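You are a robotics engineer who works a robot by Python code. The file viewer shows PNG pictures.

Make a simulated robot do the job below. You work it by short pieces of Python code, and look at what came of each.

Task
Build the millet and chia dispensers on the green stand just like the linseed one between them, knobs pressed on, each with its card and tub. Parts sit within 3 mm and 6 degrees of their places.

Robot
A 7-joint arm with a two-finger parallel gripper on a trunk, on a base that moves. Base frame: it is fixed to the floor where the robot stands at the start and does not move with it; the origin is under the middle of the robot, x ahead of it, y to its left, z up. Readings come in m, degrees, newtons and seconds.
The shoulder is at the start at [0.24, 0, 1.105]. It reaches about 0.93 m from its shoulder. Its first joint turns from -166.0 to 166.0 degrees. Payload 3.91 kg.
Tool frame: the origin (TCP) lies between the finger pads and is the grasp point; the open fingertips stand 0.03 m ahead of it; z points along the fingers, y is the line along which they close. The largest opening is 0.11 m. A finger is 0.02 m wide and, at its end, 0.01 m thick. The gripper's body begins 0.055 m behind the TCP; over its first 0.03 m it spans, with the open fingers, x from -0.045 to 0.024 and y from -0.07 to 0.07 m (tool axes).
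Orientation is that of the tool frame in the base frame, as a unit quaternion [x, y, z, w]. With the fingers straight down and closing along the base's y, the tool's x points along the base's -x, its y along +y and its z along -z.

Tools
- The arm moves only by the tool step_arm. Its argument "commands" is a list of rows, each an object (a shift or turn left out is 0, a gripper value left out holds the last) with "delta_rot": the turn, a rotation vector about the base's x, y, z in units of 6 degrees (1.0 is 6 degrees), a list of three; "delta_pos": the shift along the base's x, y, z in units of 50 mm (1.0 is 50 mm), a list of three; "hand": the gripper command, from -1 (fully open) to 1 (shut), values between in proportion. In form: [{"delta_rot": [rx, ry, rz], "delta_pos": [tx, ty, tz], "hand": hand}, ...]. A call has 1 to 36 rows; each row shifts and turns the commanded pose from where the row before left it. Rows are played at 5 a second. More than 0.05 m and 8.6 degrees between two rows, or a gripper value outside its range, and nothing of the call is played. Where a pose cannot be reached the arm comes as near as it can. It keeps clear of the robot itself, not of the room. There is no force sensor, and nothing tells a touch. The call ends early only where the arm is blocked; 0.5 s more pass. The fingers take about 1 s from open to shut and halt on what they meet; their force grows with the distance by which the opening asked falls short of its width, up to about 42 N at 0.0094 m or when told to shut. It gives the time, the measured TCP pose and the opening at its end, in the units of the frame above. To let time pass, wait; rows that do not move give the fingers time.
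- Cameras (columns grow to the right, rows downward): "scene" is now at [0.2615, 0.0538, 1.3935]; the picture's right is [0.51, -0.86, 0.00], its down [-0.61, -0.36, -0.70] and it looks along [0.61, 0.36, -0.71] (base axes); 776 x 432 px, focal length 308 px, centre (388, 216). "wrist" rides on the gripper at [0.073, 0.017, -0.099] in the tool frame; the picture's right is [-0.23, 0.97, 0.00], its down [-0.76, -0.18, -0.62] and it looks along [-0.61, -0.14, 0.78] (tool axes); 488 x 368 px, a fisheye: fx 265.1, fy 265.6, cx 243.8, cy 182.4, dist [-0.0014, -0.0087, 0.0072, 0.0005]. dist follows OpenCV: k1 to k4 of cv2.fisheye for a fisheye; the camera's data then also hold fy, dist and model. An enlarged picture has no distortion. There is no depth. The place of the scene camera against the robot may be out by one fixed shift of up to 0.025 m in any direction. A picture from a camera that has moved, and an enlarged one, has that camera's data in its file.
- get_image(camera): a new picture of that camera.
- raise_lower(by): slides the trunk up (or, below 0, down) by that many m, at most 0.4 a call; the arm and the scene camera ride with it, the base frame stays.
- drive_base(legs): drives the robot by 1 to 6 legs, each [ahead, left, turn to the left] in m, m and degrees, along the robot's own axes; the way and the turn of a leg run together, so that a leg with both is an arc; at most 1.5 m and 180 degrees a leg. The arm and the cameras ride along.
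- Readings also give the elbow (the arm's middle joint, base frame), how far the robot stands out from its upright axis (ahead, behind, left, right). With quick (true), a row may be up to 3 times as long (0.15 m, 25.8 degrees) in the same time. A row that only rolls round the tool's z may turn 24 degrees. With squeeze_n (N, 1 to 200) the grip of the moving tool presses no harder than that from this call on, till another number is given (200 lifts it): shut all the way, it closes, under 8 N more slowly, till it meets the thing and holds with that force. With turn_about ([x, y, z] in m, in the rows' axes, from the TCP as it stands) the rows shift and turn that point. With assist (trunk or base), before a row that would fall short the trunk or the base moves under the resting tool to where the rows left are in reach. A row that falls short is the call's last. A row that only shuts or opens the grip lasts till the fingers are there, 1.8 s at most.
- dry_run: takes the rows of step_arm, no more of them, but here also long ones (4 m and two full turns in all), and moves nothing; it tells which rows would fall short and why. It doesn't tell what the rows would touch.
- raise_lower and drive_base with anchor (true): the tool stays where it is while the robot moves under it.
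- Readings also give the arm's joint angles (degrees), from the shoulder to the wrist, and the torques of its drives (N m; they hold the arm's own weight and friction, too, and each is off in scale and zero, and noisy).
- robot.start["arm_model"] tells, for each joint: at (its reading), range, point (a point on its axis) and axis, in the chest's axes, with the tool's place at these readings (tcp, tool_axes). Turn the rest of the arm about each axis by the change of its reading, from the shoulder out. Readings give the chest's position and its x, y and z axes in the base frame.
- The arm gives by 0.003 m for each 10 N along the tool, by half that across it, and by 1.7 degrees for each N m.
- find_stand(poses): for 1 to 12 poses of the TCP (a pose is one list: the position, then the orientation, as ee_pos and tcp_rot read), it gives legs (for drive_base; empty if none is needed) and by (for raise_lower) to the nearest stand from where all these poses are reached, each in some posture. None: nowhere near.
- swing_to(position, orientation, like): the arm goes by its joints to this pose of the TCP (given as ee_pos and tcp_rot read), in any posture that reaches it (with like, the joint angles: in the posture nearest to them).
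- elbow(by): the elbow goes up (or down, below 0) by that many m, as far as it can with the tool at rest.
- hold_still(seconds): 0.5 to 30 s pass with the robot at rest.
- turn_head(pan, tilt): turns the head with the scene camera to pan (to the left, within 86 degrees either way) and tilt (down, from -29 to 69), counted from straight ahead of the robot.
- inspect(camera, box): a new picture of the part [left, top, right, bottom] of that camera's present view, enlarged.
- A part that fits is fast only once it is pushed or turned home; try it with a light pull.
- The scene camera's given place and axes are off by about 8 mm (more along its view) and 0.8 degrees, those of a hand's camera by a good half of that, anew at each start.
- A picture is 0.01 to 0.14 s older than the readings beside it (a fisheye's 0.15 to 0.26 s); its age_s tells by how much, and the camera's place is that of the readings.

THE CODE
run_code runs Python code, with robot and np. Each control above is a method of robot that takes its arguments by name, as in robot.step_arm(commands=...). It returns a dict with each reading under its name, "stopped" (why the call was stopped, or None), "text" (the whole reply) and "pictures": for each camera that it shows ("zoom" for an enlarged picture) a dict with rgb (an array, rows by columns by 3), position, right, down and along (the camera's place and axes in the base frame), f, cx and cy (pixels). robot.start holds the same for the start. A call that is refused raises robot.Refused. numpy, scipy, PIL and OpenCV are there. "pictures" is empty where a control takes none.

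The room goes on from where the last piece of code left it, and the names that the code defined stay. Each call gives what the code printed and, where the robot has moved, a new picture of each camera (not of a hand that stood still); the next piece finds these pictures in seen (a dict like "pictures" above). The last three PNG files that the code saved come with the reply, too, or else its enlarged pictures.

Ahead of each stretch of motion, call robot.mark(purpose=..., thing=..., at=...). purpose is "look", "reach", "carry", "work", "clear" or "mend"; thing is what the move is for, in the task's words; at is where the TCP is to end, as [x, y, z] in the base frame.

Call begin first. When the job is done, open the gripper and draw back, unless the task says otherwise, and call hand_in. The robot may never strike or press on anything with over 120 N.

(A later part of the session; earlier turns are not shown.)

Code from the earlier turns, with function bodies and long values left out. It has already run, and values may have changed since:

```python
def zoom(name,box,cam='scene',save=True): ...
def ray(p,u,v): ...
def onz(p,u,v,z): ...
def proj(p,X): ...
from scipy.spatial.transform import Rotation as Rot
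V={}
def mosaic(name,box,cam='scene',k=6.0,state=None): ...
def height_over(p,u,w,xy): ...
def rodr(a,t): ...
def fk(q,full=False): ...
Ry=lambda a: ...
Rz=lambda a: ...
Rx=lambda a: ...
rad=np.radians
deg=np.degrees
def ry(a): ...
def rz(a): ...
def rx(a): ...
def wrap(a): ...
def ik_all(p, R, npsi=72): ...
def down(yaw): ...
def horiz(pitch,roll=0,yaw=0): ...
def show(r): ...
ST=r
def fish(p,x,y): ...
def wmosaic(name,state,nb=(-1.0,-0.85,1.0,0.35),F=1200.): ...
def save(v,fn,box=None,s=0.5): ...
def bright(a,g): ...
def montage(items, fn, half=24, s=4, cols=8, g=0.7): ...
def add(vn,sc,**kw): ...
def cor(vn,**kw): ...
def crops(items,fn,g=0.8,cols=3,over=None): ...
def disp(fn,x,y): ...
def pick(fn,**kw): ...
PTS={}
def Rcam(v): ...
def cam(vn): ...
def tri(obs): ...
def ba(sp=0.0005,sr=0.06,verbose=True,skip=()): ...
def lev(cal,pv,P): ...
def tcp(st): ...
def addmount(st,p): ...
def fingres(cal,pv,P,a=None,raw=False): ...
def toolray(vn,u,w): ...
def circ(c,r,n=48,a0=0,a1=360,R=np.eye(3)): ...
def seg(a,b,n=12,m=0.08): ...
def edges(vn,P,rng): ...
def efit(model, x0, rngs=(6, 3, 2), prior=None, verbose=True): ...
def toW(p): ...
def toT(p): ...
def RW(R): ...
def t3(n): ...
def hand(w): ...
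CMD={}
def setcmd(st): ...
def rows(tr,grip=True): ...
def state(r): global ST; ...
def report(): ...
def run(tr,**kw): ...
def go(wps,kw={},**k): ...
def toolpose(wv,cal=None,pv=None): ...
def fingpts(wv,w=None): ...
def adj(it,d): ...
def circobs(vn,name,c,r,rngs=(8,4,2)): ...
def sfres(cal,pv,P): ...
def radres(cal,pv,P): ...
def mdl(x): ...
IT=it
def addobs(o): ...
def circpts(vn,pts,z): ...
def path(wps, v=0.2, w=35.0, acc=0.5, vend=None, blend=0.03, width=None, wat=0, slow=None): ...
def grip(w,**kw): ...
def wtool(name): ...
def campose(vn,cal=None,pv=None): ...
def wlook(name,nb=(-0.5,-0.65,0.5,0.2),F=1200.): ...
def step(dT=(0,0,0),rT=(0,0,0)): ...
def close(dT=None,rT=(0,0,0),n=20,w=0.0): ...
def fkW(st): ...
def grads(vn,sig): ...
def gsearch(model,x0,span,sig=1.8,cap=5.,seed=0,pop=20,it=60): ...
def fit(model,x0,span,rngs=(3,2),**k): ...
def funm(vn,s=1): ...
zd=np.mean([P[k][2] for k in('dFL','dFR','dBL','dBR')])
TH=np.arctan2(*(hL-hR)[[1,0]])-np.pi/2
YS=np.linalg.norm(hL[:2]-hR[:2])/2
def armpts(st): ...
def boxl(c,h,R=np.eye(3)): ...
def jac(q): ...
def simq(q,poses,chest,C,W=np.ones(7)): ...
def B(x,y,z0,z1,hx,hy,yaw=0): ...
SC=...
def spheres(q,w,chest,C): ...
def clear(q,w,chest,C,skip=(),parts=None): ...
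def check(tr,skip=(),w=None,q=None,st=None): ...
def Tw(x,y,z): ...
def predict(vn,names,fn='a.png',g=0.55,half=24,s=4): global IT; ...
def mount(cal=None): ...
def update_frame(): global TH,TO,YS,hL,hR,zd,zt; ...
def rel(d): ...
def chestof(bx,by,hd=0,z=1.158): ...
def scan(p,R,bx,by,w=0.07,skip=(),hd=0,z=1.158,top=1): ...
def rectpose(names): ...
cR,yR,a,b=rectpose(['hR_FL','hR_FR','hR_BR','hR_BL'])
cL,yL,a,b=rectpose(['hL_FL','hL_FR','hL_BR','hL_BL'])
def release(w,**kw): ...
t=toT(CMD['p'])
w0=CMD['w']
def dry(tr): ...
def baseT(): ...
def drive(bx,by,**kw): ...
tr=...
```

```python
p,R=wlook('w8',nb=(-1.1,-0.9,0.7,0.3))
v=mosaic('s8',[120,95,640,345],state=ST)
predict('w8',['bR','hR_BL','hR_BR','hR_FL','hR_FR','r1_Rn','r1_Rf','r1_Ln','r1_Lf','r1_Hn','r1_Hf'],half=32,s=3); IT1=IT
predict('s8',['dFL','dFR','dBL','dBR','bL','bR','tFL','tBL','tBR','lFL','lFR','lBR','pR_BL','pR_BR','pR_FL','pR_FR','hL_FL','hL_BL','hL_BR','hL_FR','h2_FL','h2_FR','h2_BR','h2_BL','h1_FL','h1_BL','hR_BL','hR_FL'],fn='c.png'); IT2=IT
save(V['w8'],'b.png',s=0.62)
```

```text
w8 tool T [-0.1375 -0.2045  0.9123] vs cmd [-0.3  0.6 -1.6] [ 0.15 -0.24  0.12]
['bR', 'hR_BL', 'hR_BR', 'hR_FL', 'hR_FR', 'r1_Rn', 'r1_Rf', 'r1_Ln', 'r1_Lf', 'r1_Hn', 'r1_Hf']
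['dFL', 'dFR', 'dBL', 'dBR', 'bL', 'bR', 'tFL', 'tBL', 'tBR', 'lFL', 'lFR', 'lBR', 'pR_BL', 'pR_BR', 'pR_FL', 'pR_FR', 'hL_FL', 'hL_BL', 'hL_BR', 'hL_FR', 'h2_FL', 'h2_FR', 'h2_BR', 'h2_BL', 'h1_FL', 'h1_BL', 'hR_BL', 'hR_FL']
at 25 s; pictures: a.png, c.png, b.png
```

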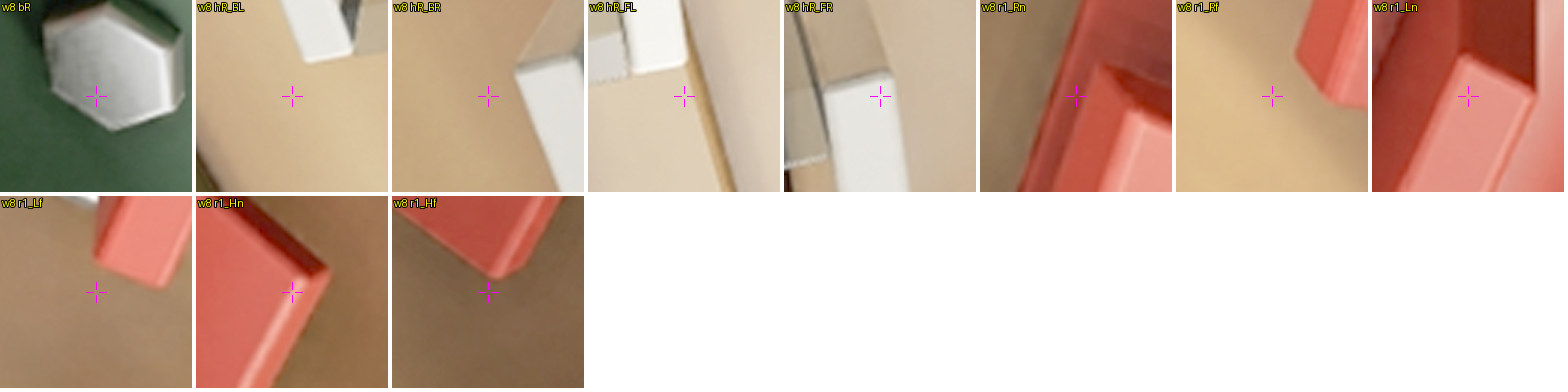

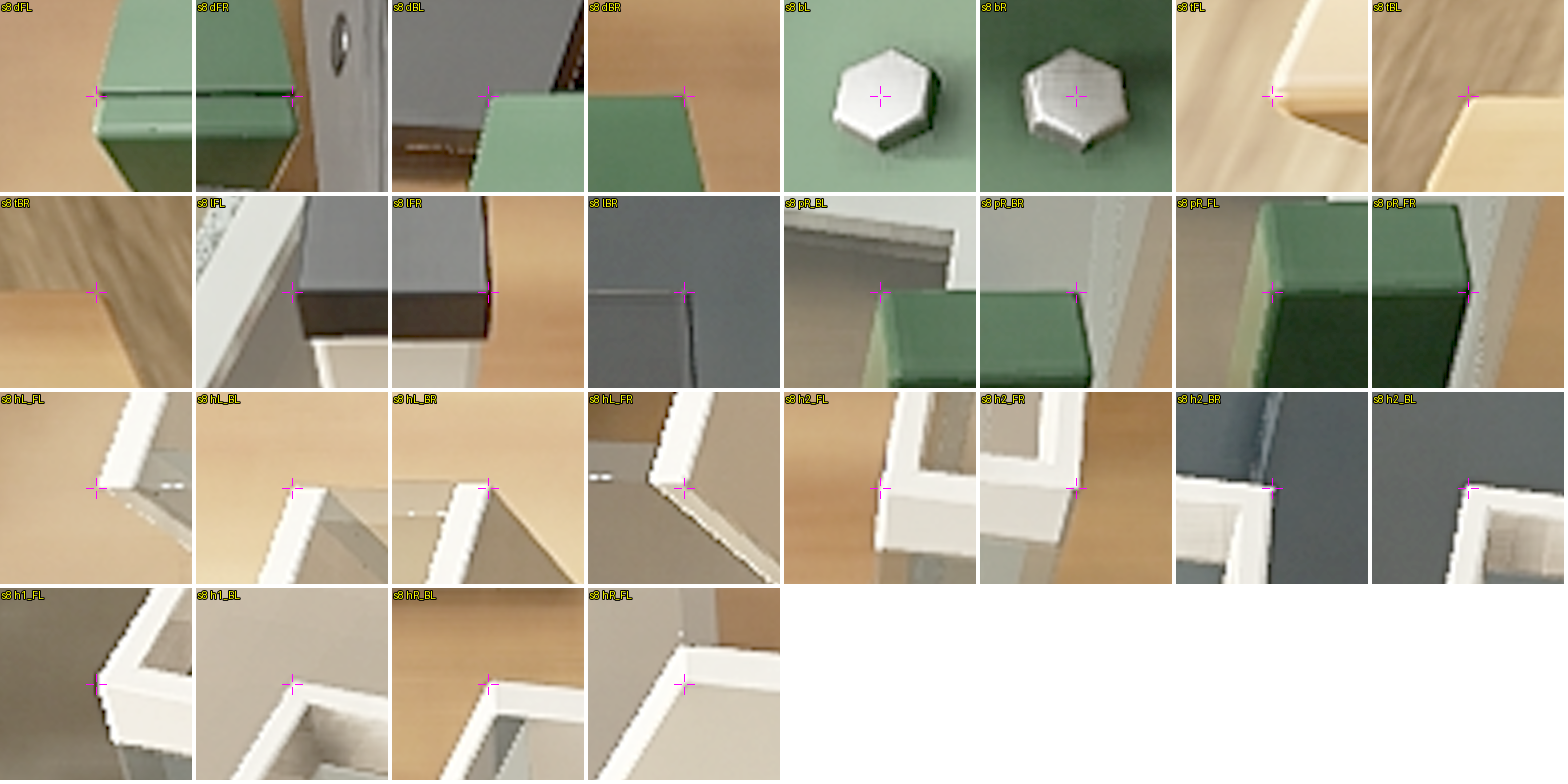

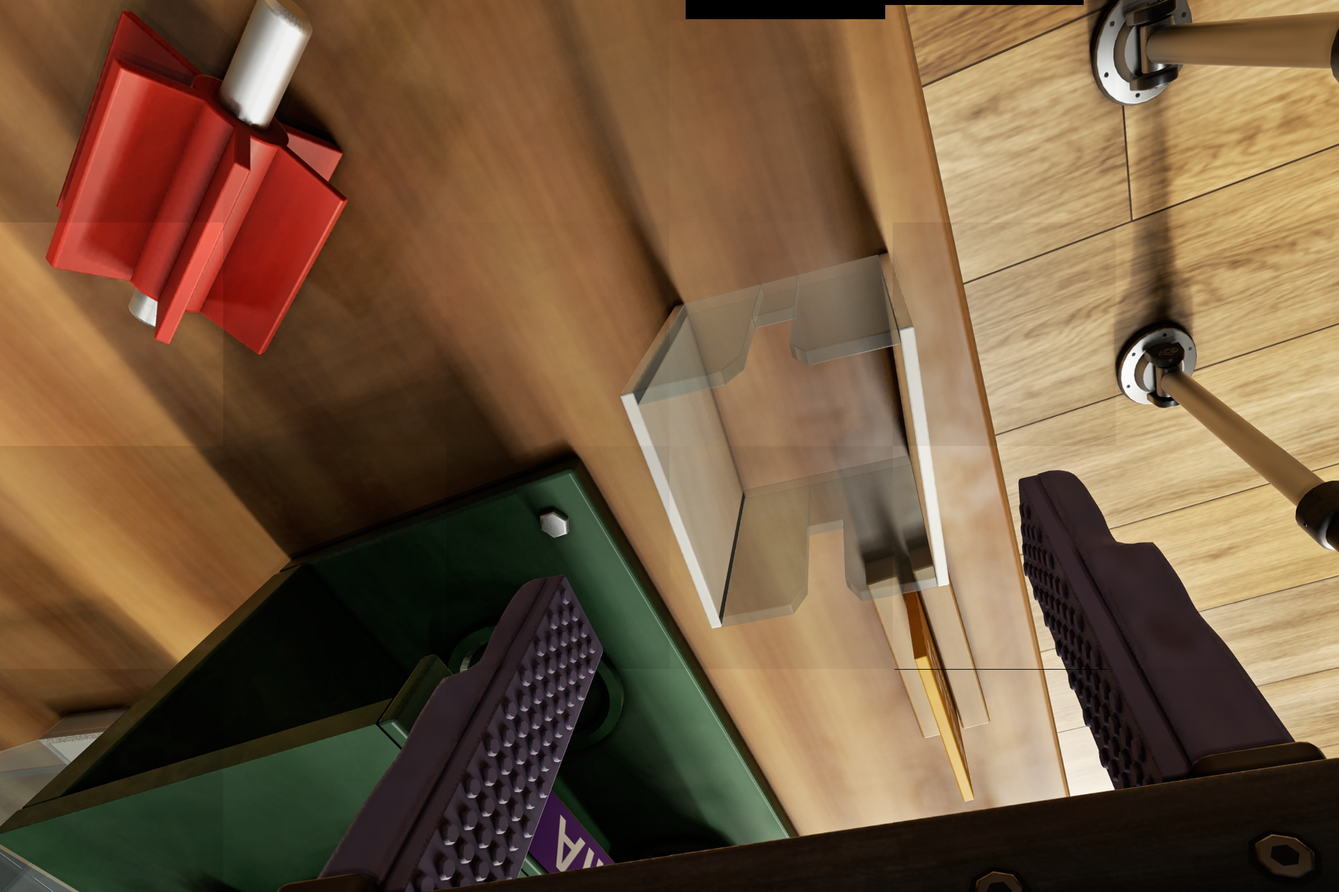

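```python
addobs(adj(IT1,[(5,-7.3),(4,-11),(9,-8),(1.3,-10),(4.3,-8),(14.5,-3),(14.3,-5.7),(10.7,-7.3),(10.8,-5.7),(8.5,-6.8),(7.7,-6.8)]))
addobs(adj(IT2,[(.7,-.5),(.5,-.7),(.5,-.3),(.3,-.5),(.5,-.7),(0,-.7),None,(0,0),(1,-.3),(1.2,-.5),(1,-.5),(1,0),(.5,-.3),(.3,-.5),(.3,-.5),(.5,-.5),(.5,0),(.7,-.5),(1,-.7),(.3,-.3),(.5,-.3),(1,-.5),(.7,-.3),(0,-1),(.3,-.5),(.5,-1.2),(.3,-.7),(.3,0)]))
ba(sp=0.0007,sr=0.07); update_frame()
cR,yR,a,b=rectpose(['hR_FL','hR_FR','hR_BR','hR_BL']); print(cR,yR,a,b)
p,R=toolpose('w8'); print('tool',toT(p),'cmd',toT(CMD['p']),'read',toT(ST['ee_pos']))
tr=path([(Tw(cR[0],cR[1],cR[2]+.008),RW(down(90+yR)))],v=0.1,acc=0.3,slow=(.008,.04))
Q=check(tr,skip=('houR',))
if dry(tr): r=run(tr)
```

```text
cost 50.67204887566225 dof 330
scene [ 3.9  7.9 -5.7] [-0.02 -0.3  -0.28] sd [2.4 3.5 4.4] [0.08 0.08 0.09]
wrist [ 5.4 -2.7 -1. ] [-0.31 -0.24 -0.15] sd [0.3 0.3 0.6] [0.09 0.09 0.08]
shift [ -6.1   0.8 -11.7] [1.6 2.2 5.3] pt sd [0.68 0.55 0.91]
s0 49 rms 0.61 [ 0.2 -0.2  0.1] [ 0.02 -0.03 -0.01] []
s1 50 rms 0.61 [-0.1  0.1  0.1] [-0.    0.01 -0.  ] []
s2 14 rms 0.2 [-0.1  0.  -0. ] [-0.    0.    0.01] []
s3 15 rms 0.22 [-0.  -0.  -0.2] [-0.    0.01  0.01] []
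s8 27 rms 0.28 [-0.   0.1  0. ] [-0.    0.01  0.  ] []
w1 28 rms 0.76 [ 0.1 -0.2 -0.8] [ 0.05  0.04 -0.02] []
w2 1 rms 0.45 [ 0.6  0.1 -0.7] [-0.01 -0.02 -0.01] []
w3 1 rms 0.07 [-0.4  0.1 -0.3] [ 0.    0.01 -0.01] []
w6 12 rms 0.82 [-0.7 -0.   0.6] [-0.06 -0.03 -0.02] []
w8 11 rms 0.43 [0.5 0.2 1.2] [ 0.02 -0.01  0.  ] []
deck 0.903 table 0.7785 13.13 [0.753  0.2545 0.    ] 0.1351 [0.7837 0.123  0.0281]
[-0.13740514 -0.20558418  0.8528152 ] -6.558742492499098 0.062495319837286165 0.06231731409600795
tool [-0.13707821 -0.20487249  0.91348935] cmd [-0.13723518 -0.20559103  0.91388301] read [-0.13687056 -0.20458309  0.9149    ]
5 rows; clear {'finger': (0.023, 'finger', 'deck', 0), 'hand': (0.023, 'body', 'deck', 4), 'arm': (0.082, 'flange', 'deck', 4)} 
 q end [ 109.   87. -108.  141.   74.  -81.  -51.] limit margin [ 54.  34.  39.   5.  81.  31. 121.]
['every row is in reach']
t 27.0 stop None T [-0.1367 -0.2043  0.8582] err mm [ 0.7  1.3 -2.6] deg [ 0.13 -0.19  0.16] w 0.0883 
 q [108.8, 87.7, -107.7, 140.8, 74.6, -80.5, -51.0] tau [-1.25, 10.77, 7.23, 1.75, -0.18, 0.03, 0.05] elbowT [-0.455 -0.366  1.133] chest z 1.1564
at 27 s; pictures: scene, wrist
```

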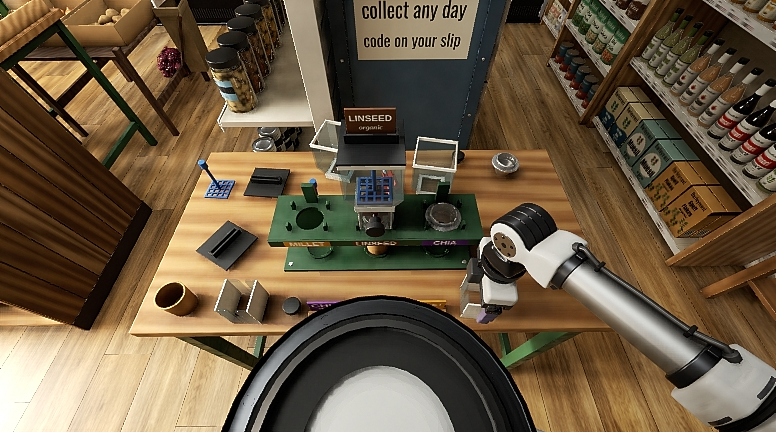

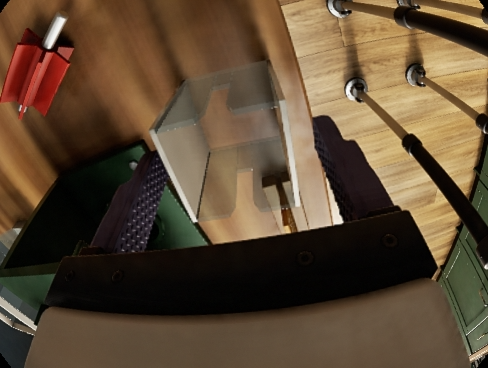

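```python
r=close(n=22)
p,R=wlook('w9',nb=(-0.5,-0.6,0.45,0.22))
def pose6(x): return np.array(x[:3]),Rot.from_rotvec(x[3:6]).as_matrix()
HW=.03125; HH=.0745
def hous(vn,sz=1):
    # origin at the top centre, z into the part (tool-like), white walls at +-y
    def m(x):
        c,R=pose6(x); L=[]
        for s in(1,-1):
            for y in(HW,HW-.003): L.append(seg([-HW,s*y,0],[HW,s*y,0],14))
            L.append(seg([HW,s*HW,0],[HW,s*HW,HH*sz],14))
            L.append(seg([HW,s*.011,0],[HW,s*(HW-.003),0],6)); L.append(seg([-HW,s*.011,0],[-HW,s*(HW-.003),0],6))
        L.append(seg([HW,-HW,HH*sz],[HW,HW,HH*sz],14))
        return [(vn,c+l@R.T) for l in L]
    return m
xh=fit(hous('w9t'),[0,0,.006,0,0,0],[.003,.002,.004,.02,.02,.02]); print(deg(xh[3:]))
crops([('w9t',570,490,490,1.3)],'a.png',over=[L for _,L in hous('w9t')(xh)])
```

```text
t 28.5 stop None T [-0.1367 -0.2042  0.8582] err mm [ 0.7  1.4 -2.6] deg [ 0.13 -0.19  0.16] w 0.0624 
 q [108.8, 87.6, -107.7, 140.8, 74.5, -80.5, -50.9] tau [-1.52, 10.99, 7.17, 1.49, -0.03, -0.02, -0.04] elbowT [-0.455 -0.366  1.133] chest z 1.1564
w9 tool T [-0.1366 -0.2047  0.8593] vs cmd [ 0.8  0.9 -1.5] [ 0.1  -0.18  0.13]
score 0.84 {'w9t': (0.33, 0.7)} [ 0.0015  0.0001  0.0048 -0.0018  0.0011 -0.0016]
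[-0.10363645  0.06284944 -0.08898958]
at 29 s; pictures: scene, wrist, a.png
```

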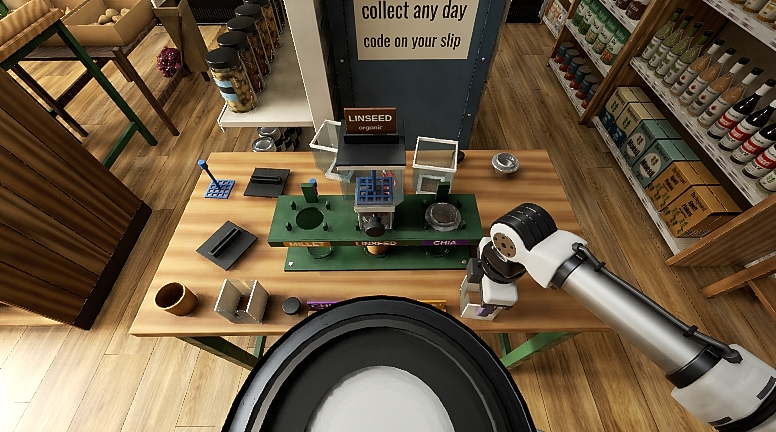

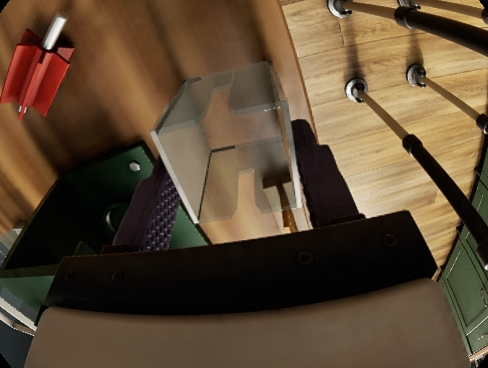

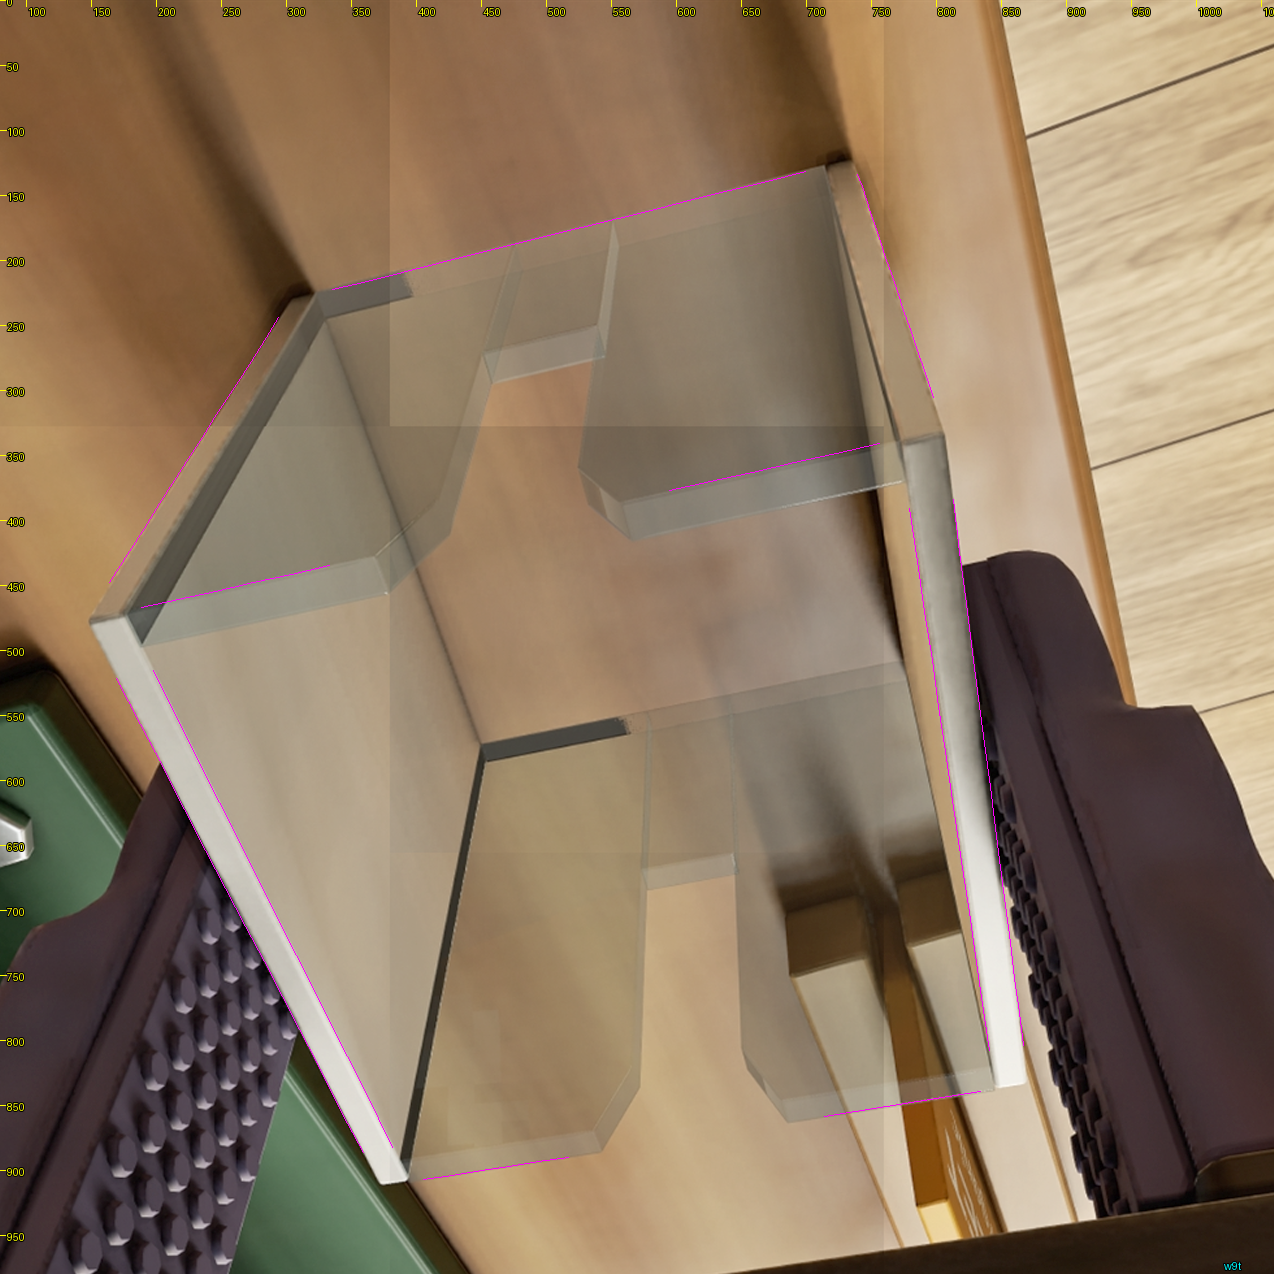

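```python
def onplane(vn,uv,c,n):
    o,d=ray(cam(vn),*uv); return o+d*((np.array(c)-o)@n)/(d@n)
c,R_=pose6(xh)
for s,pts in((1,[(483,352),(598,325),(375,556),(623,502),(578,466)]),(-1,[(647,890),(737,874),(602,1152),(788,1122),(640,1086),(747,1068)])):
    print([((onplane('w9t',disp('a',*q)[1],c+R_[:,0]*s*HW,R_[:,0])-c)@R_*1e3).round(1).tolist() for q in pts])
SC.pop('houR')
def tcp_for(partT,yaw,xin):
    # TCP pose that puts the part (tool-like frame, pose xin in the tool) at partT with its frame = down(yaw)
    c,Ri=pose6(xin); Rt=RW(down(yaw))@Ri.T; return Tw(*partT)-Rt@c,Rt
zHtop=zd+.003+HH
pg,Rg=tcp_for([0,-YS,zHtop],0,xh); print(toT(pg))
t=toT(CMD['p']); g=toT(pg)
tr=path([(Tw(t[0],t[1],.95),None),(Tw(t[0]+.015,t[1],1.02),RW(down(65))),(Tw(-.05,-.165,1.03),RW(down(20))),(Tw(g[0]-.002,g[1],1.025),Rg),(pg+rz(TH)@[-.001,0,.03],None)],v=0.2,w=40,blend=0.02,slow=(.005,.04))
Q=check(tr)
def lowest(tr,pts):
    return np.array([[*toT(p).round(3),toT(p+np.array(pts)@R.T)[:,2].min().round(3)] for p,R,_ in tr])
print(lowest(tr,[[0,0,.08]]))
robot.mark(purpose='carry',thing='housing',at=list(pg))
if dry(tr): r=run(tr)
```

```text
[[31.2, -5.3, 40.2], [31.2, 5.4, 40.0], [31.2, -9.0, -0.0], [31.2, 9.1, -0.2], [31.2, 5.4, 8.1]]
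[[-31.2, -5.5, 40.1], [-31.2, 5.0, 40.0], [-31.2, -9.0, -0.0], [-31.2, 8.9, 0.1], [-31.2, -5.5, 8.1], [-31.2, 5.3, 8.2]]
[ 0.00151029 -0.13512533  0.98531042]
16 rows; clear {'finger': (0.036, 'finger', 'deck', 0), 'hand': (0.015, 'body', 'lin', 14), 'arm': (0.055, 'flange', 'linC', 14)} 
 q end [ 82. 109. -89. 126. 106. -80.  43.] limit margin [ 54.  15.  42.   4.  57.  26. 121.]
[[-0.137 -0.206  0.872  0.792]
 [-0.137 -0.206  0.903  0.823]
 [-0.137 -0.206  0.942  0.862]
 [-0.132 -0.206  0.974  0.894]
 [-0.126 -0.206  1.004  0.924]
 [-0.117 -0.202  1.021  0.941]
 [-0.104 -0.195  1.023  0.943]
 [-0.091 -0.188  1.024  0.944]
 [-0.079 -0.181  1.026  0.946]
 [-0.066 -0.174  1.028  0.948]
 [-0.053 -0.167  1.029  0.949]
 [-0.036 -0.156  1.029  0.949]
 [-0.019 -0.146  1.027  0.947]
 [-0.007 -0.139  1.025  0.945]
 [-0.001 -0.135  1.022  0.942]
 [ 0.001 -0.135  1.015  0.935]]
['every row is in reach']
t 32.2 stop None T [ 0.0003 -0.1353  1.0143] err mm [-0.2 -0.2 -1. ] deg [-0.14 -0.02  0.05] w 0.0621 
 q [81.4, 108.4, -88.9, 126.5, 105.4, -80.3, 42.9] tau [-1.63, 11.64, 8.36, -2.59, -0.11, 0.11, -0.02] elbowT [-0.286 -0.35   1.272] chest z 1.1577
at 32 s; pictures: scene, wrist
```

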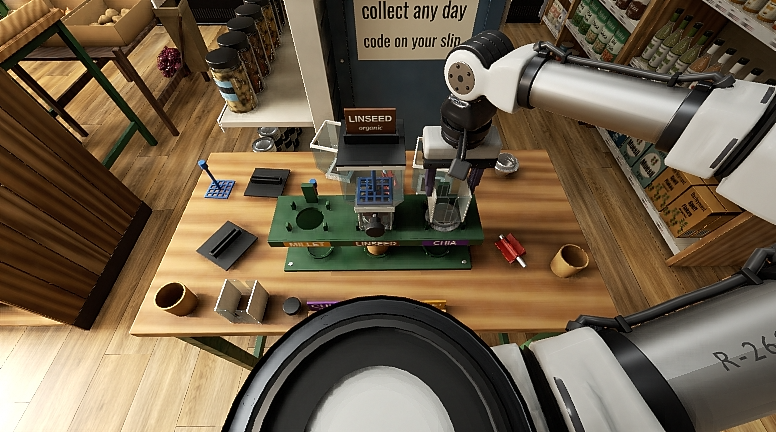

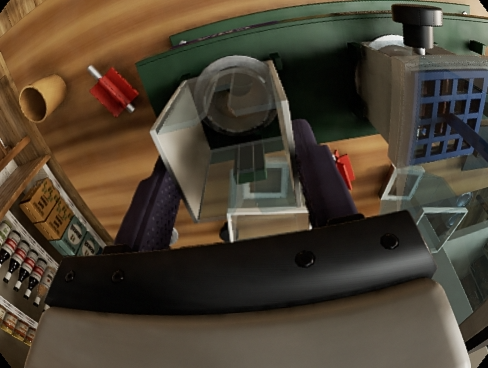

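```python
p,R=wlook('w10',nb=(-0.7,-0.7,1.25,0.3))
xh=fit(hous('w10t'),xh,[.001,.001,.001,.01,.01,.01])
def funw(vn): 
    return lambda x:[(vn,circ(toW(x[:3]),.0243)),(vn,circ(toW(x[:3]),.0260)),(vn,circ(toW(x[:3])-[0,0,.0105],.0357,a0=130,a1=260,n=20))]
xf=fit(funw('w10'),[0,-YS,zd+.0135],[.003,.003,.003])
c,Ri=pose6(xh); print('housing bottom T',toT(p+R@(c+Ri@[0,0,HH])).round(4),'top',toT(p+R@c).round(4),'rot',deg(Rot.from_matrix(R@Ri@RW(down(0)).T).as_rotvec()@rz(TH)).round(2))
crops([('w10',830,470,330,1.8)],'a.png',g=.6,over=[L for _,L in funw('w10')(xf)]+[(PTS[k][None],(255,255,0)) for k in('gR_FR','gR_FL','pR_FL','pR_FR')])
save(V['w10'],'b.png',s=0.62)
```

```text
w10 tool T [ 0.0007 -0.1343  1.0132] vs cmd [ 0.2  0.8 -2.1] [-0.09  0.09 -0.06]
score 0.86 {'w10t': (0.5, 0.6)} [ 0.0016  0.0001  0.0047 -0.0086  0.0042 -0.0014]
score 0.78 {'w10': (0.3, 0.78)} [-0.0005 -0.1349  0.917 ]
housing bottom T [-0.0013 -0.1339  0.934 ] top [-0.0009 -0.1343  1.0085] rot [ 0.3   0.27 -0.07]
at 32 s; pictures: a.png, b.png
```

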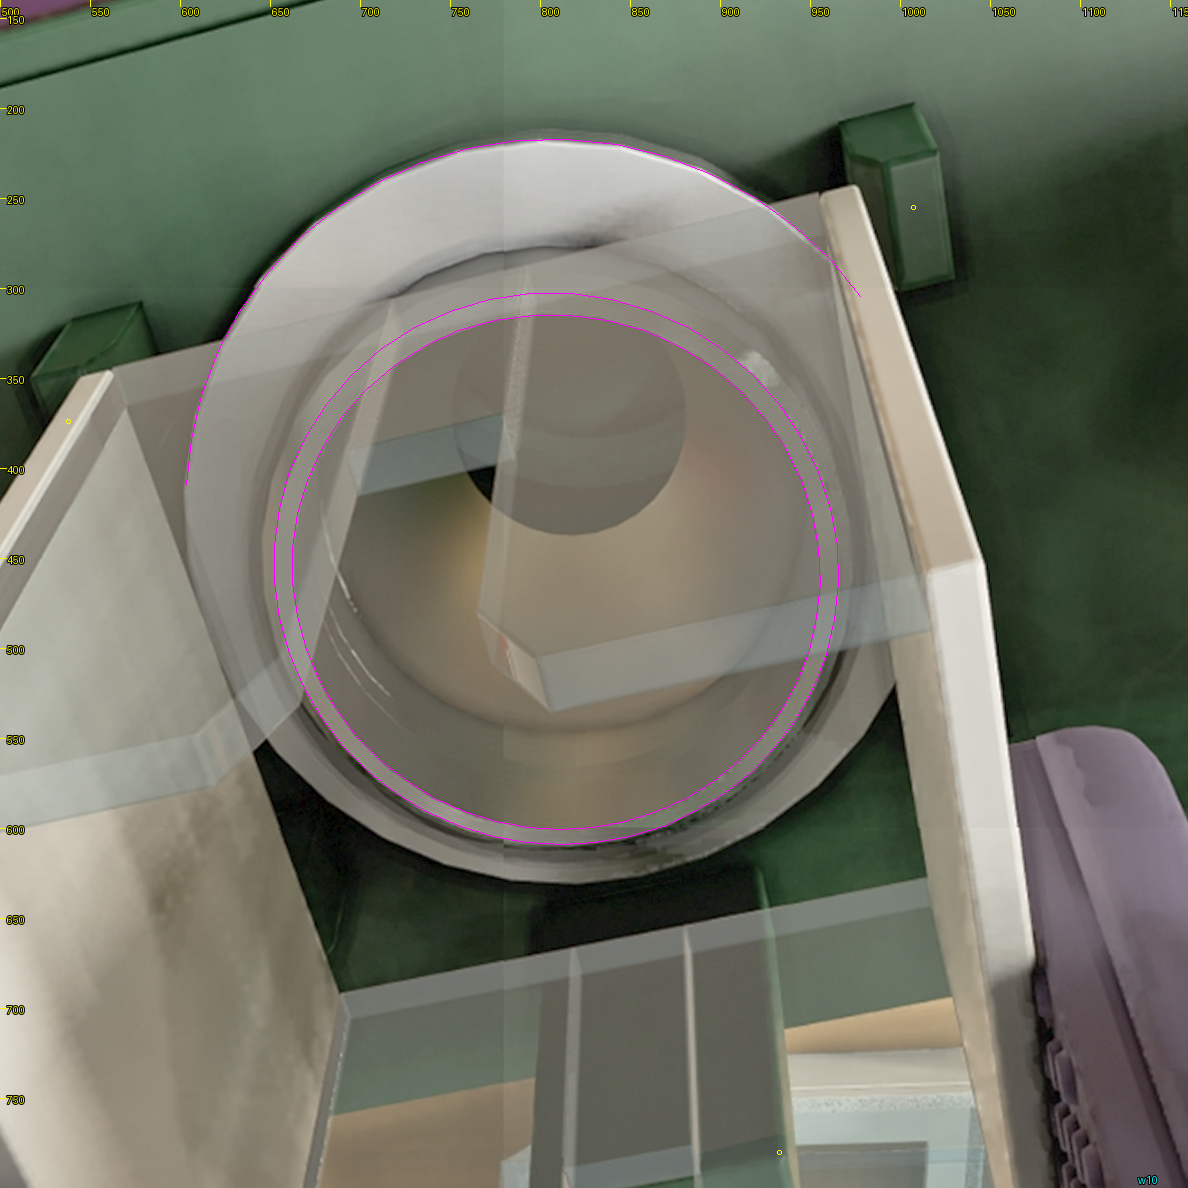

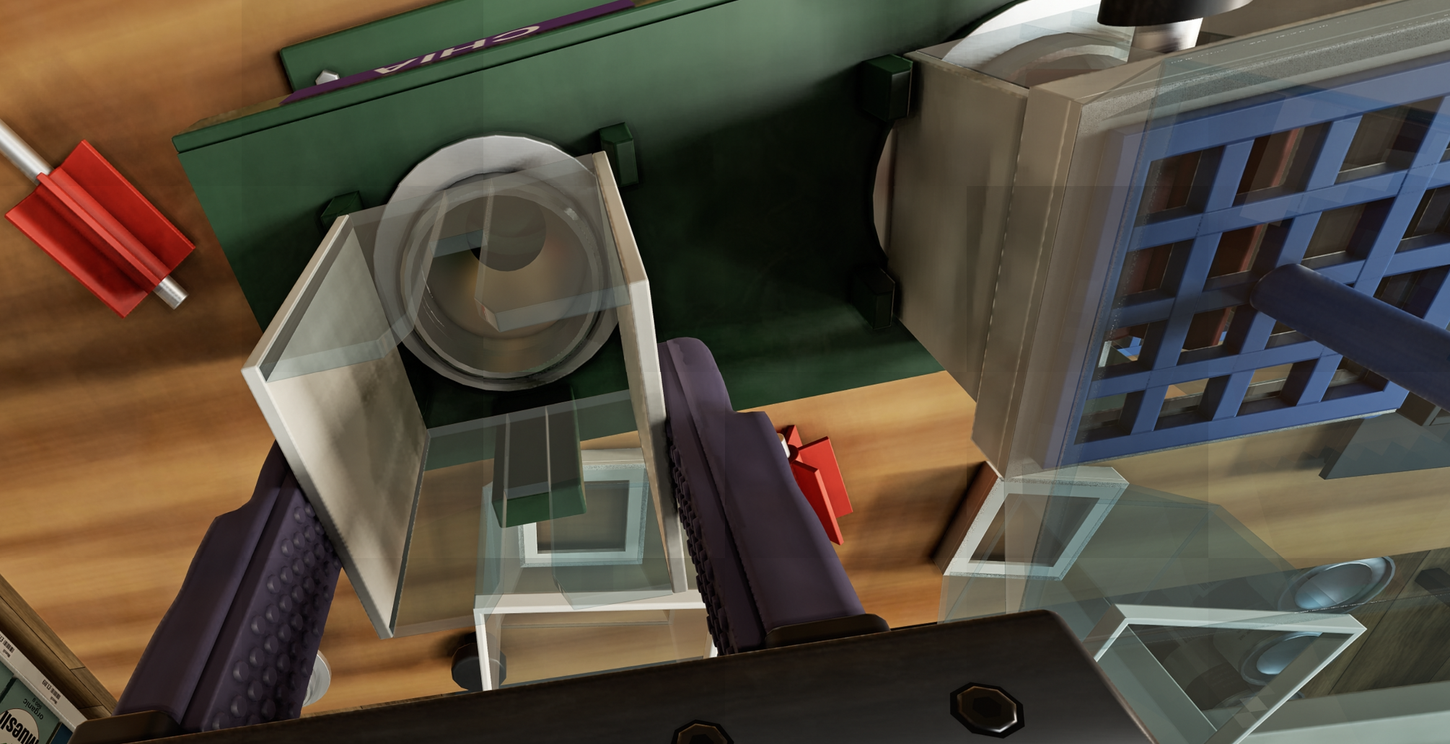

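```python
r=go([(rel([.0006,-.0007,-.008]),None),(rel([.0006,-.0007,-.0272]),None)],v=0.04,acc=0.2,blend=0.004,slow=(0.018,0.018))
p,R=wlook('w11',nb=(-0.5,-0.6,0.45,0.22))
xh2=fit(hous('w11t'),xh,[.002,.001,.003,.02,.03,.02])
xf=fit(funw('w11'),[0,-YS,zd+.0135],[.003,.003,.003])
c,Ri=pose6(xh2); print('housing bottom T',toT(p+R@(c+Ri@[0,0,HH])).round(4),'top',toT(p+R@c).round(4),'rot',deg(Rot.from_matrix(R@Ri@RW(down(0)).T).as_rotvec()@rz(TH)).round(2))
crops([('w11',570,450,450,1.3)],'a.png',g=.6,over=[L for _,L in funw('w11')(xf)])
```

```text
t 33.9 stop None T [ 0.     -0.1359  0.9878] err mm [-1.1 -0.1 -0.3] deg [-0.14 -0.02  0.17] w 0.0621 
 q [80.8, 106.4, -92.2, 127.1, 101.7, -78.6, 43.7] tau [-1.24, 11.2, 7.55, -1.72, -0.09, 0.19, 0.03] elbowT [-0.28  -0.355  1.256] chest z 1.1577
w11 tool T [ 0.001  -0.1341  0.9882] vs cmd [-0.2  1.7  0.1] [-0.12 -0.07  0.13]
score 0.87 {'w11t': (0.59, 0.63)} [ 0.0017  0.      0.0046 -0.0094  0.0039 -0.0015]
score 0.69 {'w11': (0.33, 0.73)} [-0.0002 -0.1339  0.9192]
housing bottom T [-0.0008 -0.1337  0.9091] top [-0.0007 -0.1341  0.9836] rot [0.31 0.1  0.12]
at 34 s; pictures: scene, wrist, a.png
```

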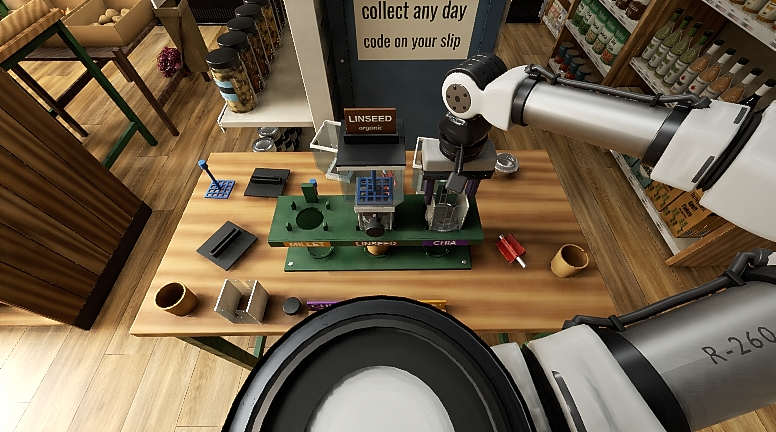

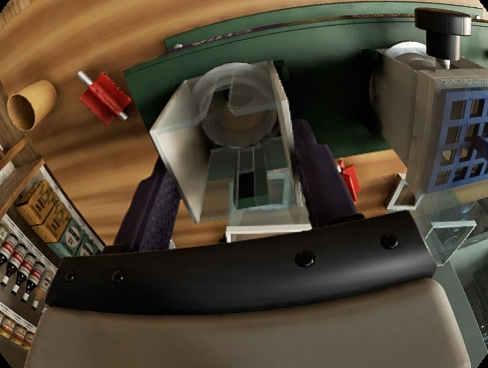

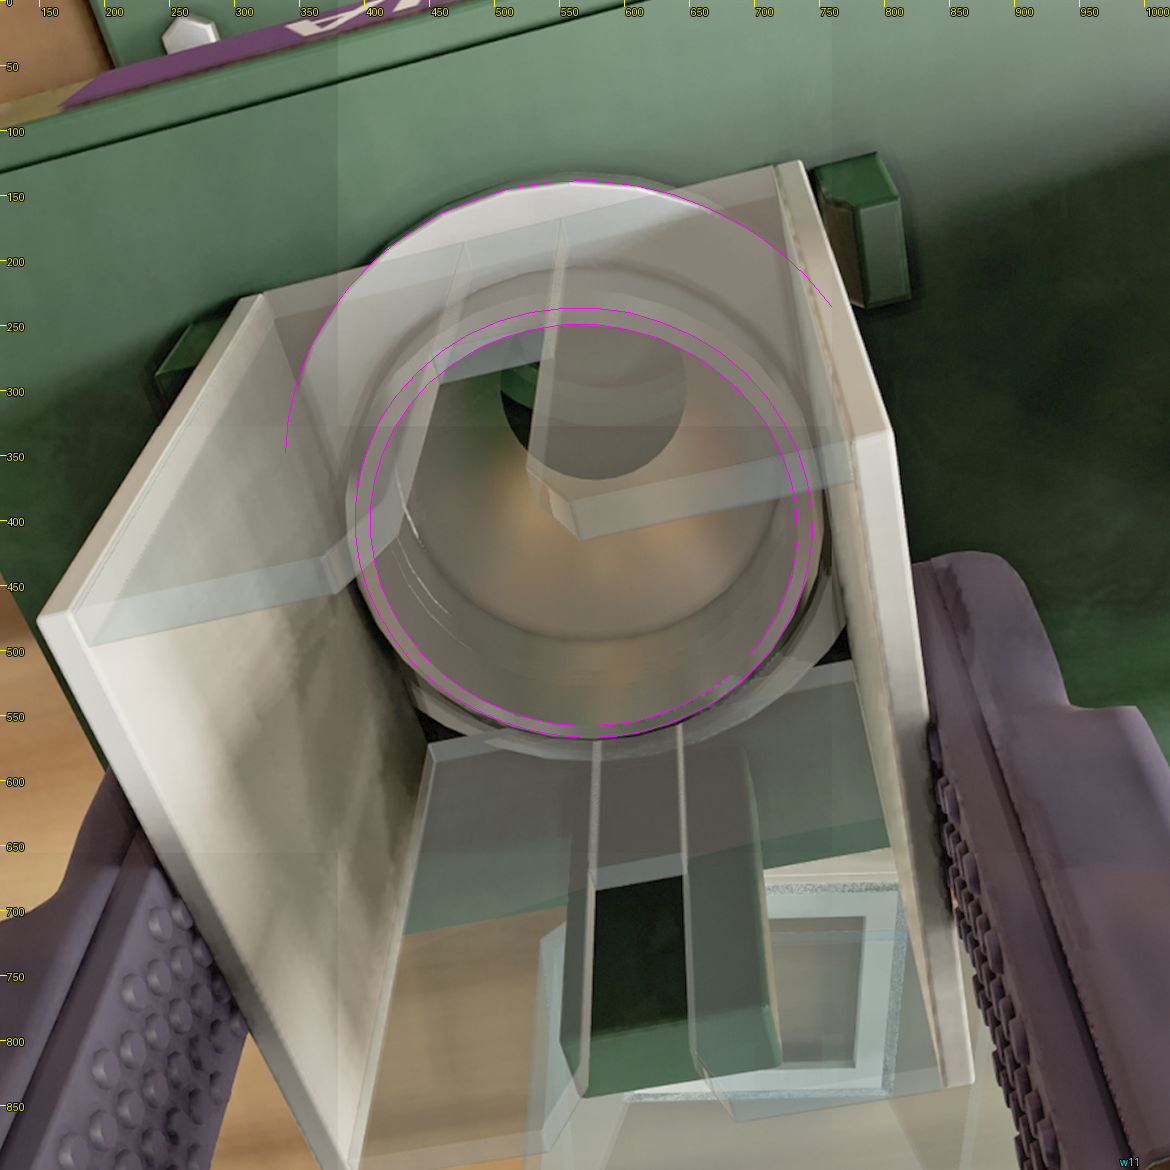

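```python
Q={k:toT(PTS['r1_'+k]) for k in('Rn','Rf','Ln','Lf','Hn','Hf')}; print({k:x.round(4) for k,x in Q.items()})
ax_=(Q['Rf']+Q['Lf']+Q['Hf']-Q['Rn']-Q['Ln']-Q['Hn'])/3; yr=deg(np.arctan2(ax_[1],ax_[0])); mid=(Q['Rn']+Q['Rf']+Q['Ln']+Q['Lf'])/4
print(np.linalg.norm(ax_),yr,mid,np.linalg.norm(Q['Rn']-Q['Ln']),np.linalg.norm(Q['Hn']-Q['Ln']))
RV=.0244; RL=.0256; VT=.0015; RS=.00475
def rotor_lines(up=-1,front=1,SL=.054,SB=.038):
    # tool-like frame: z down, x toward the long shaft end if front=1
    L=[]
    for a in(-90,-30,30,90):
        d=np.array([0,np.sin(rad(a)),up*np.cos(rad(a))]); n=np.array([0,d[2],-d[1]])
        for s in(1,-1): L.append(seg(d*RV+n*s*VT+[-RL,0,0],d*RV+n*s*VT+[RL,0,0],10))
        for e in(1,-1): L.append(seg(d*.012+[e*RL,0,0]+n*VT*np.sign(n[2]*up+1e-9),d*RV+[e*RL,0,0]+n*VT*np.sign(n[2]*up+1e-9),5))
    return L
def rotw(views):
    def m(x):
        c=toW(x[:3]); R=RW(down(x[3])); return [(vn,c+l@R.T) for vn in views for l in rotor_lines()]
    return m
xr=efit(rotw(['s1','s2','s3','w1','w6','w8']),[*(mid-[0,0,RV*np.cos(rad(30))]),yr],rngs=(3,2))
c=toW(xr[:3]); Rr=RW(down(xr[3])); Ryz=Rr@ry(rad(90))
ov=[l for _,l in rotw(['s1'])(xr)]+[(circ(c+Rr[:,0]*s,RS,R=Ryz),(0,255,255)) for s in(.0256,.053,-.0256,-.038)]
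crops([('w8',320,290,290,1.3),('w6',200,580,190,2),('s1',2425,950,126,3),('w1',1050,700,126,3)],'a.png',cols=2,over=ov)
```

```text
{'Rn': array([-0.0356, -0.3243,  0.8204]), 'Rf': array([ 0.0115, -0.3031,  0.8203]), 'Ln': array([-0.0455, -0.3026,  0.8205]), 'Lf': array([ 0.0015, -0.2815,  0.8206]), 'Hn': array([-0.0502, -0.2918,  0.7995]), 'Hf': array([-0.0033, -0.2704,  0.7996])}
0.05157595749359365 24.293923364462138 [-0.01704151 -0.30286892  0.82044448] 0.02386154225537584 0.023987435795928373
{'s1': (0.91, 0.55), 's2': (1.0, 0.5), 's3': (1.02, 0.48), 'w1': (0.43, 0.7), 'w6': (2.09, 0.33), 'w8': (9.0, 0.42)} [-0.0166 -0.3031  0.7988 24.3678]
at 34 s; pictures: a.png
```

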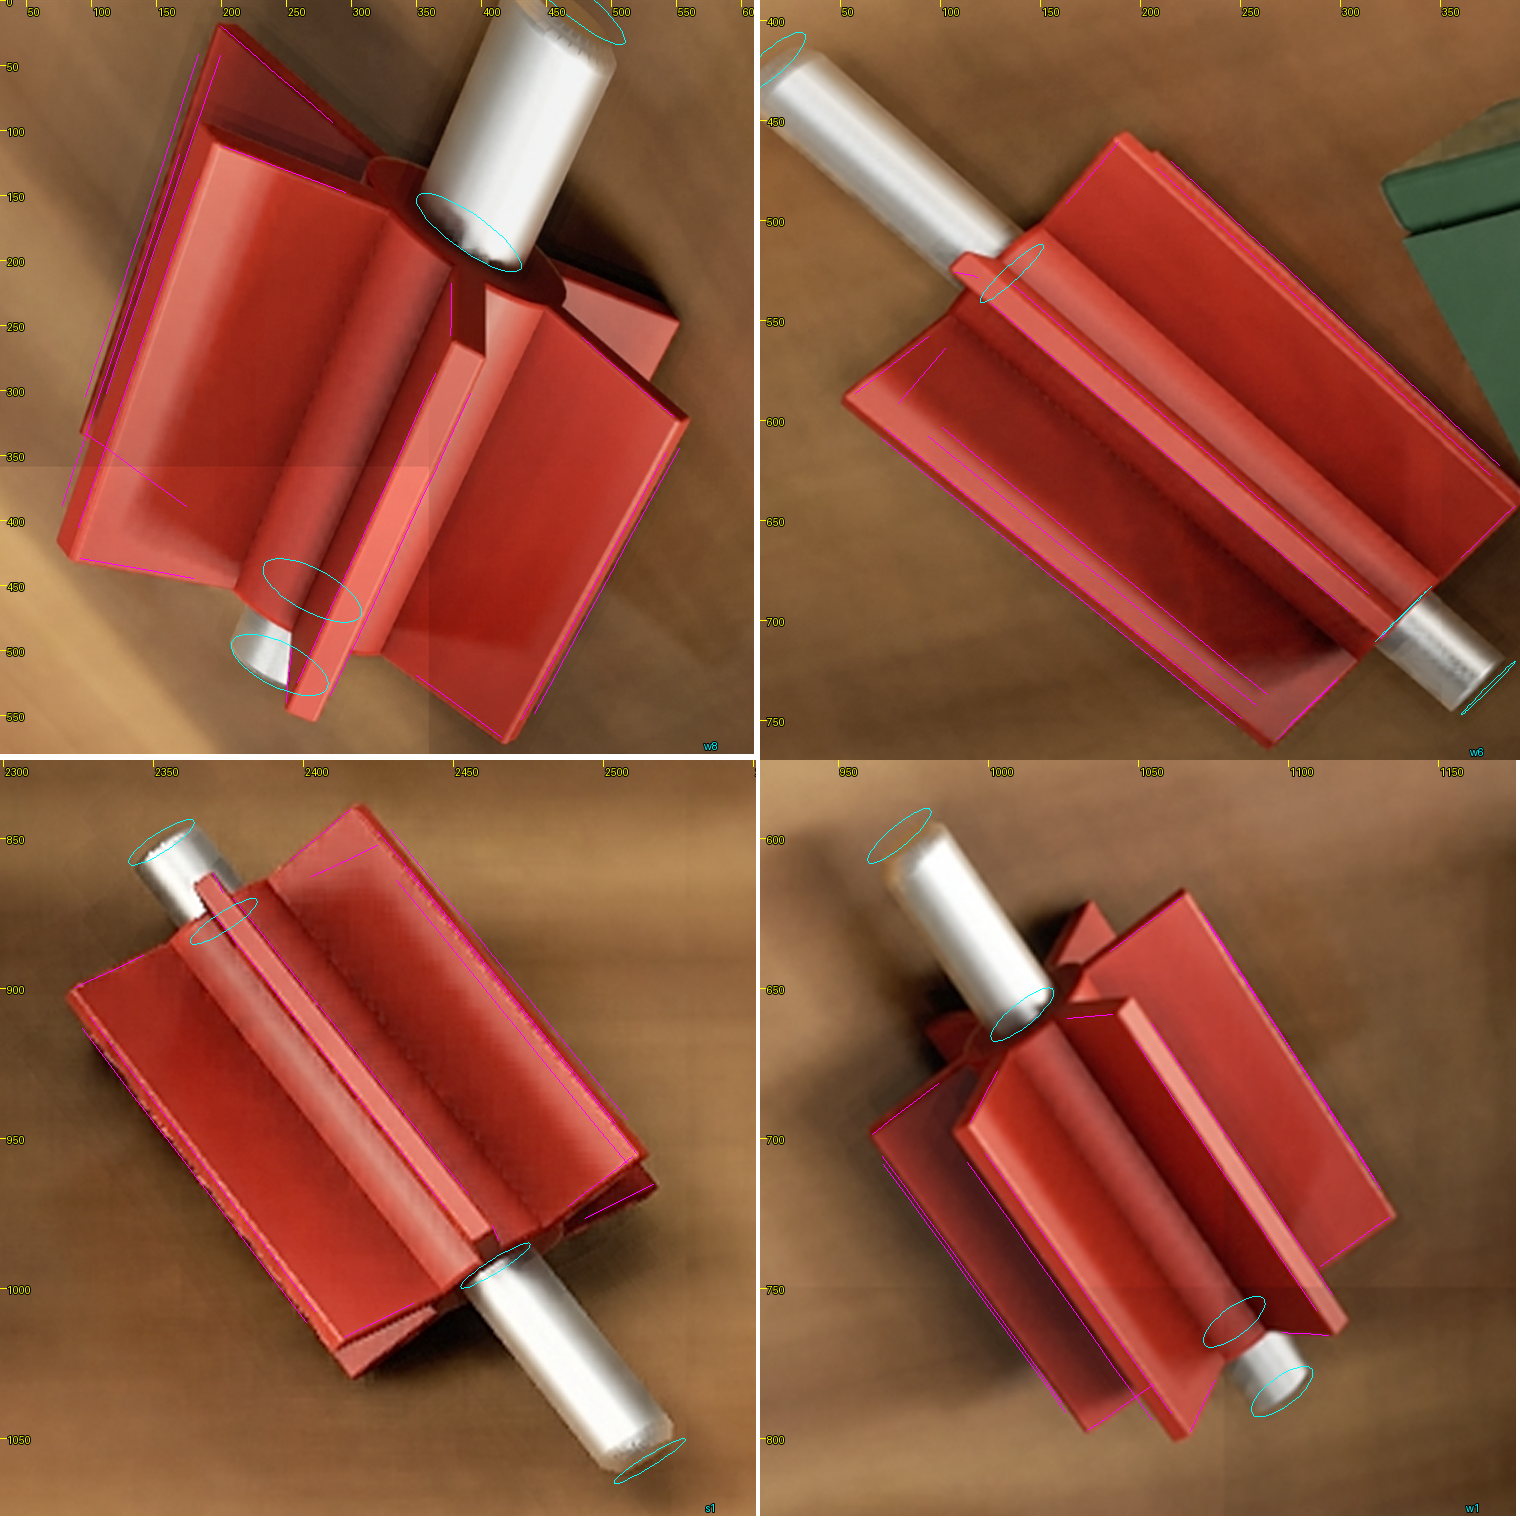

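```python
RV=.024; RS=.0045; RL=.0257
r1c=np.array([mid[0],mid[1],0.7996]); r1y=24.3
SC['houC']=B(0,-YS,zd,zHtop,.032,.032)
t=toT(CMD['p'])
robot.mark(purpose='clear',thing='housing',at=list(Tw(t[0],t[1],1.035)))
release(0.078); report()
tr=path([(Tw(t[0],t[1],1.04),None),(Tw(-.012,-.27,1.035),RW(down(15))),(Tw(r1c[0],r1c[1],.97),RW(down(r1y))),(Tw(r1c[0],r1c[1],r1c[2]+.043+.04),None)],v=0.22,w=40,blend=0.02,width=0.046,wat=0.3,slow=(.005,.05))
Q=check(tr,skip=('houC',)); print(lowest(tr,[[0,0,.03]])[:8])
robot.mark(purpose='reach',thing='rotor',at=list(Tw(r1c[0],r1c[1],r1c[2]+.043)))
if dry(tr): r=run(tr)
```

```text
t 34.9 stop None T [ 0.0014 -0.1364  0.9868] err mm [ 0.3 -0.6 -1.3] deg [-0.14 -0.02  0.17] w 0.0781 
 q [80.8, 106.3, -92.3, 127.1, 101.6, -78.6, 43.8] tau [-1.08, 11.7, 8.36, -1.81, -0.05, 0.06, -0.01] elbowT [-0.28  -0.355  1.256] chest z 1.1576
11 rows; clear {'finger': (0.026, 'finger', 'rot1', 10), 'hand': (0.016, 'body', 'lin', 0), 'arm': (0.05, 'flange', 'lin', 0)} 
 q end [  94.   93. -103.  113.   88.  -77.   -6.] limit margin [ 69.  15.  44.  20.  56.  28. 129.]
[[ 0.001 -0.136  1.     0.97 ]
 [ 0.001 -0.138  1.028  0.998]
 [-0.002 -0.169  1.039  1.009]
 [-0.006 -0.211  1.037  1.007]
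 [-0.01  -0.254  1.035  1.005]
 [-0.014 -0.282  1.011  0.981]
 [-0.017 -0.3    0.972  0.942]
 [-0.017 -0.303  0.936  0.906]]
['every row is in reach']
t 38.0 stop None T [-0.0165 -0.3026  0.8812] err mm [ 0.6  0.3 -1.4] deg [ 0.1   0.13 -0.09] w 0.0513 
 q [93.8, 92.8, -102.9, 113.0, 87.7, -77.1, -6.1] tau [-1.13, 14.03, 9.1, -0.46, -0.08, 0.01, -0.04] elbowT [-0.358 -0.379  1.171] chest z 1.1592
at 38 s; pictures: scene, wrist
```

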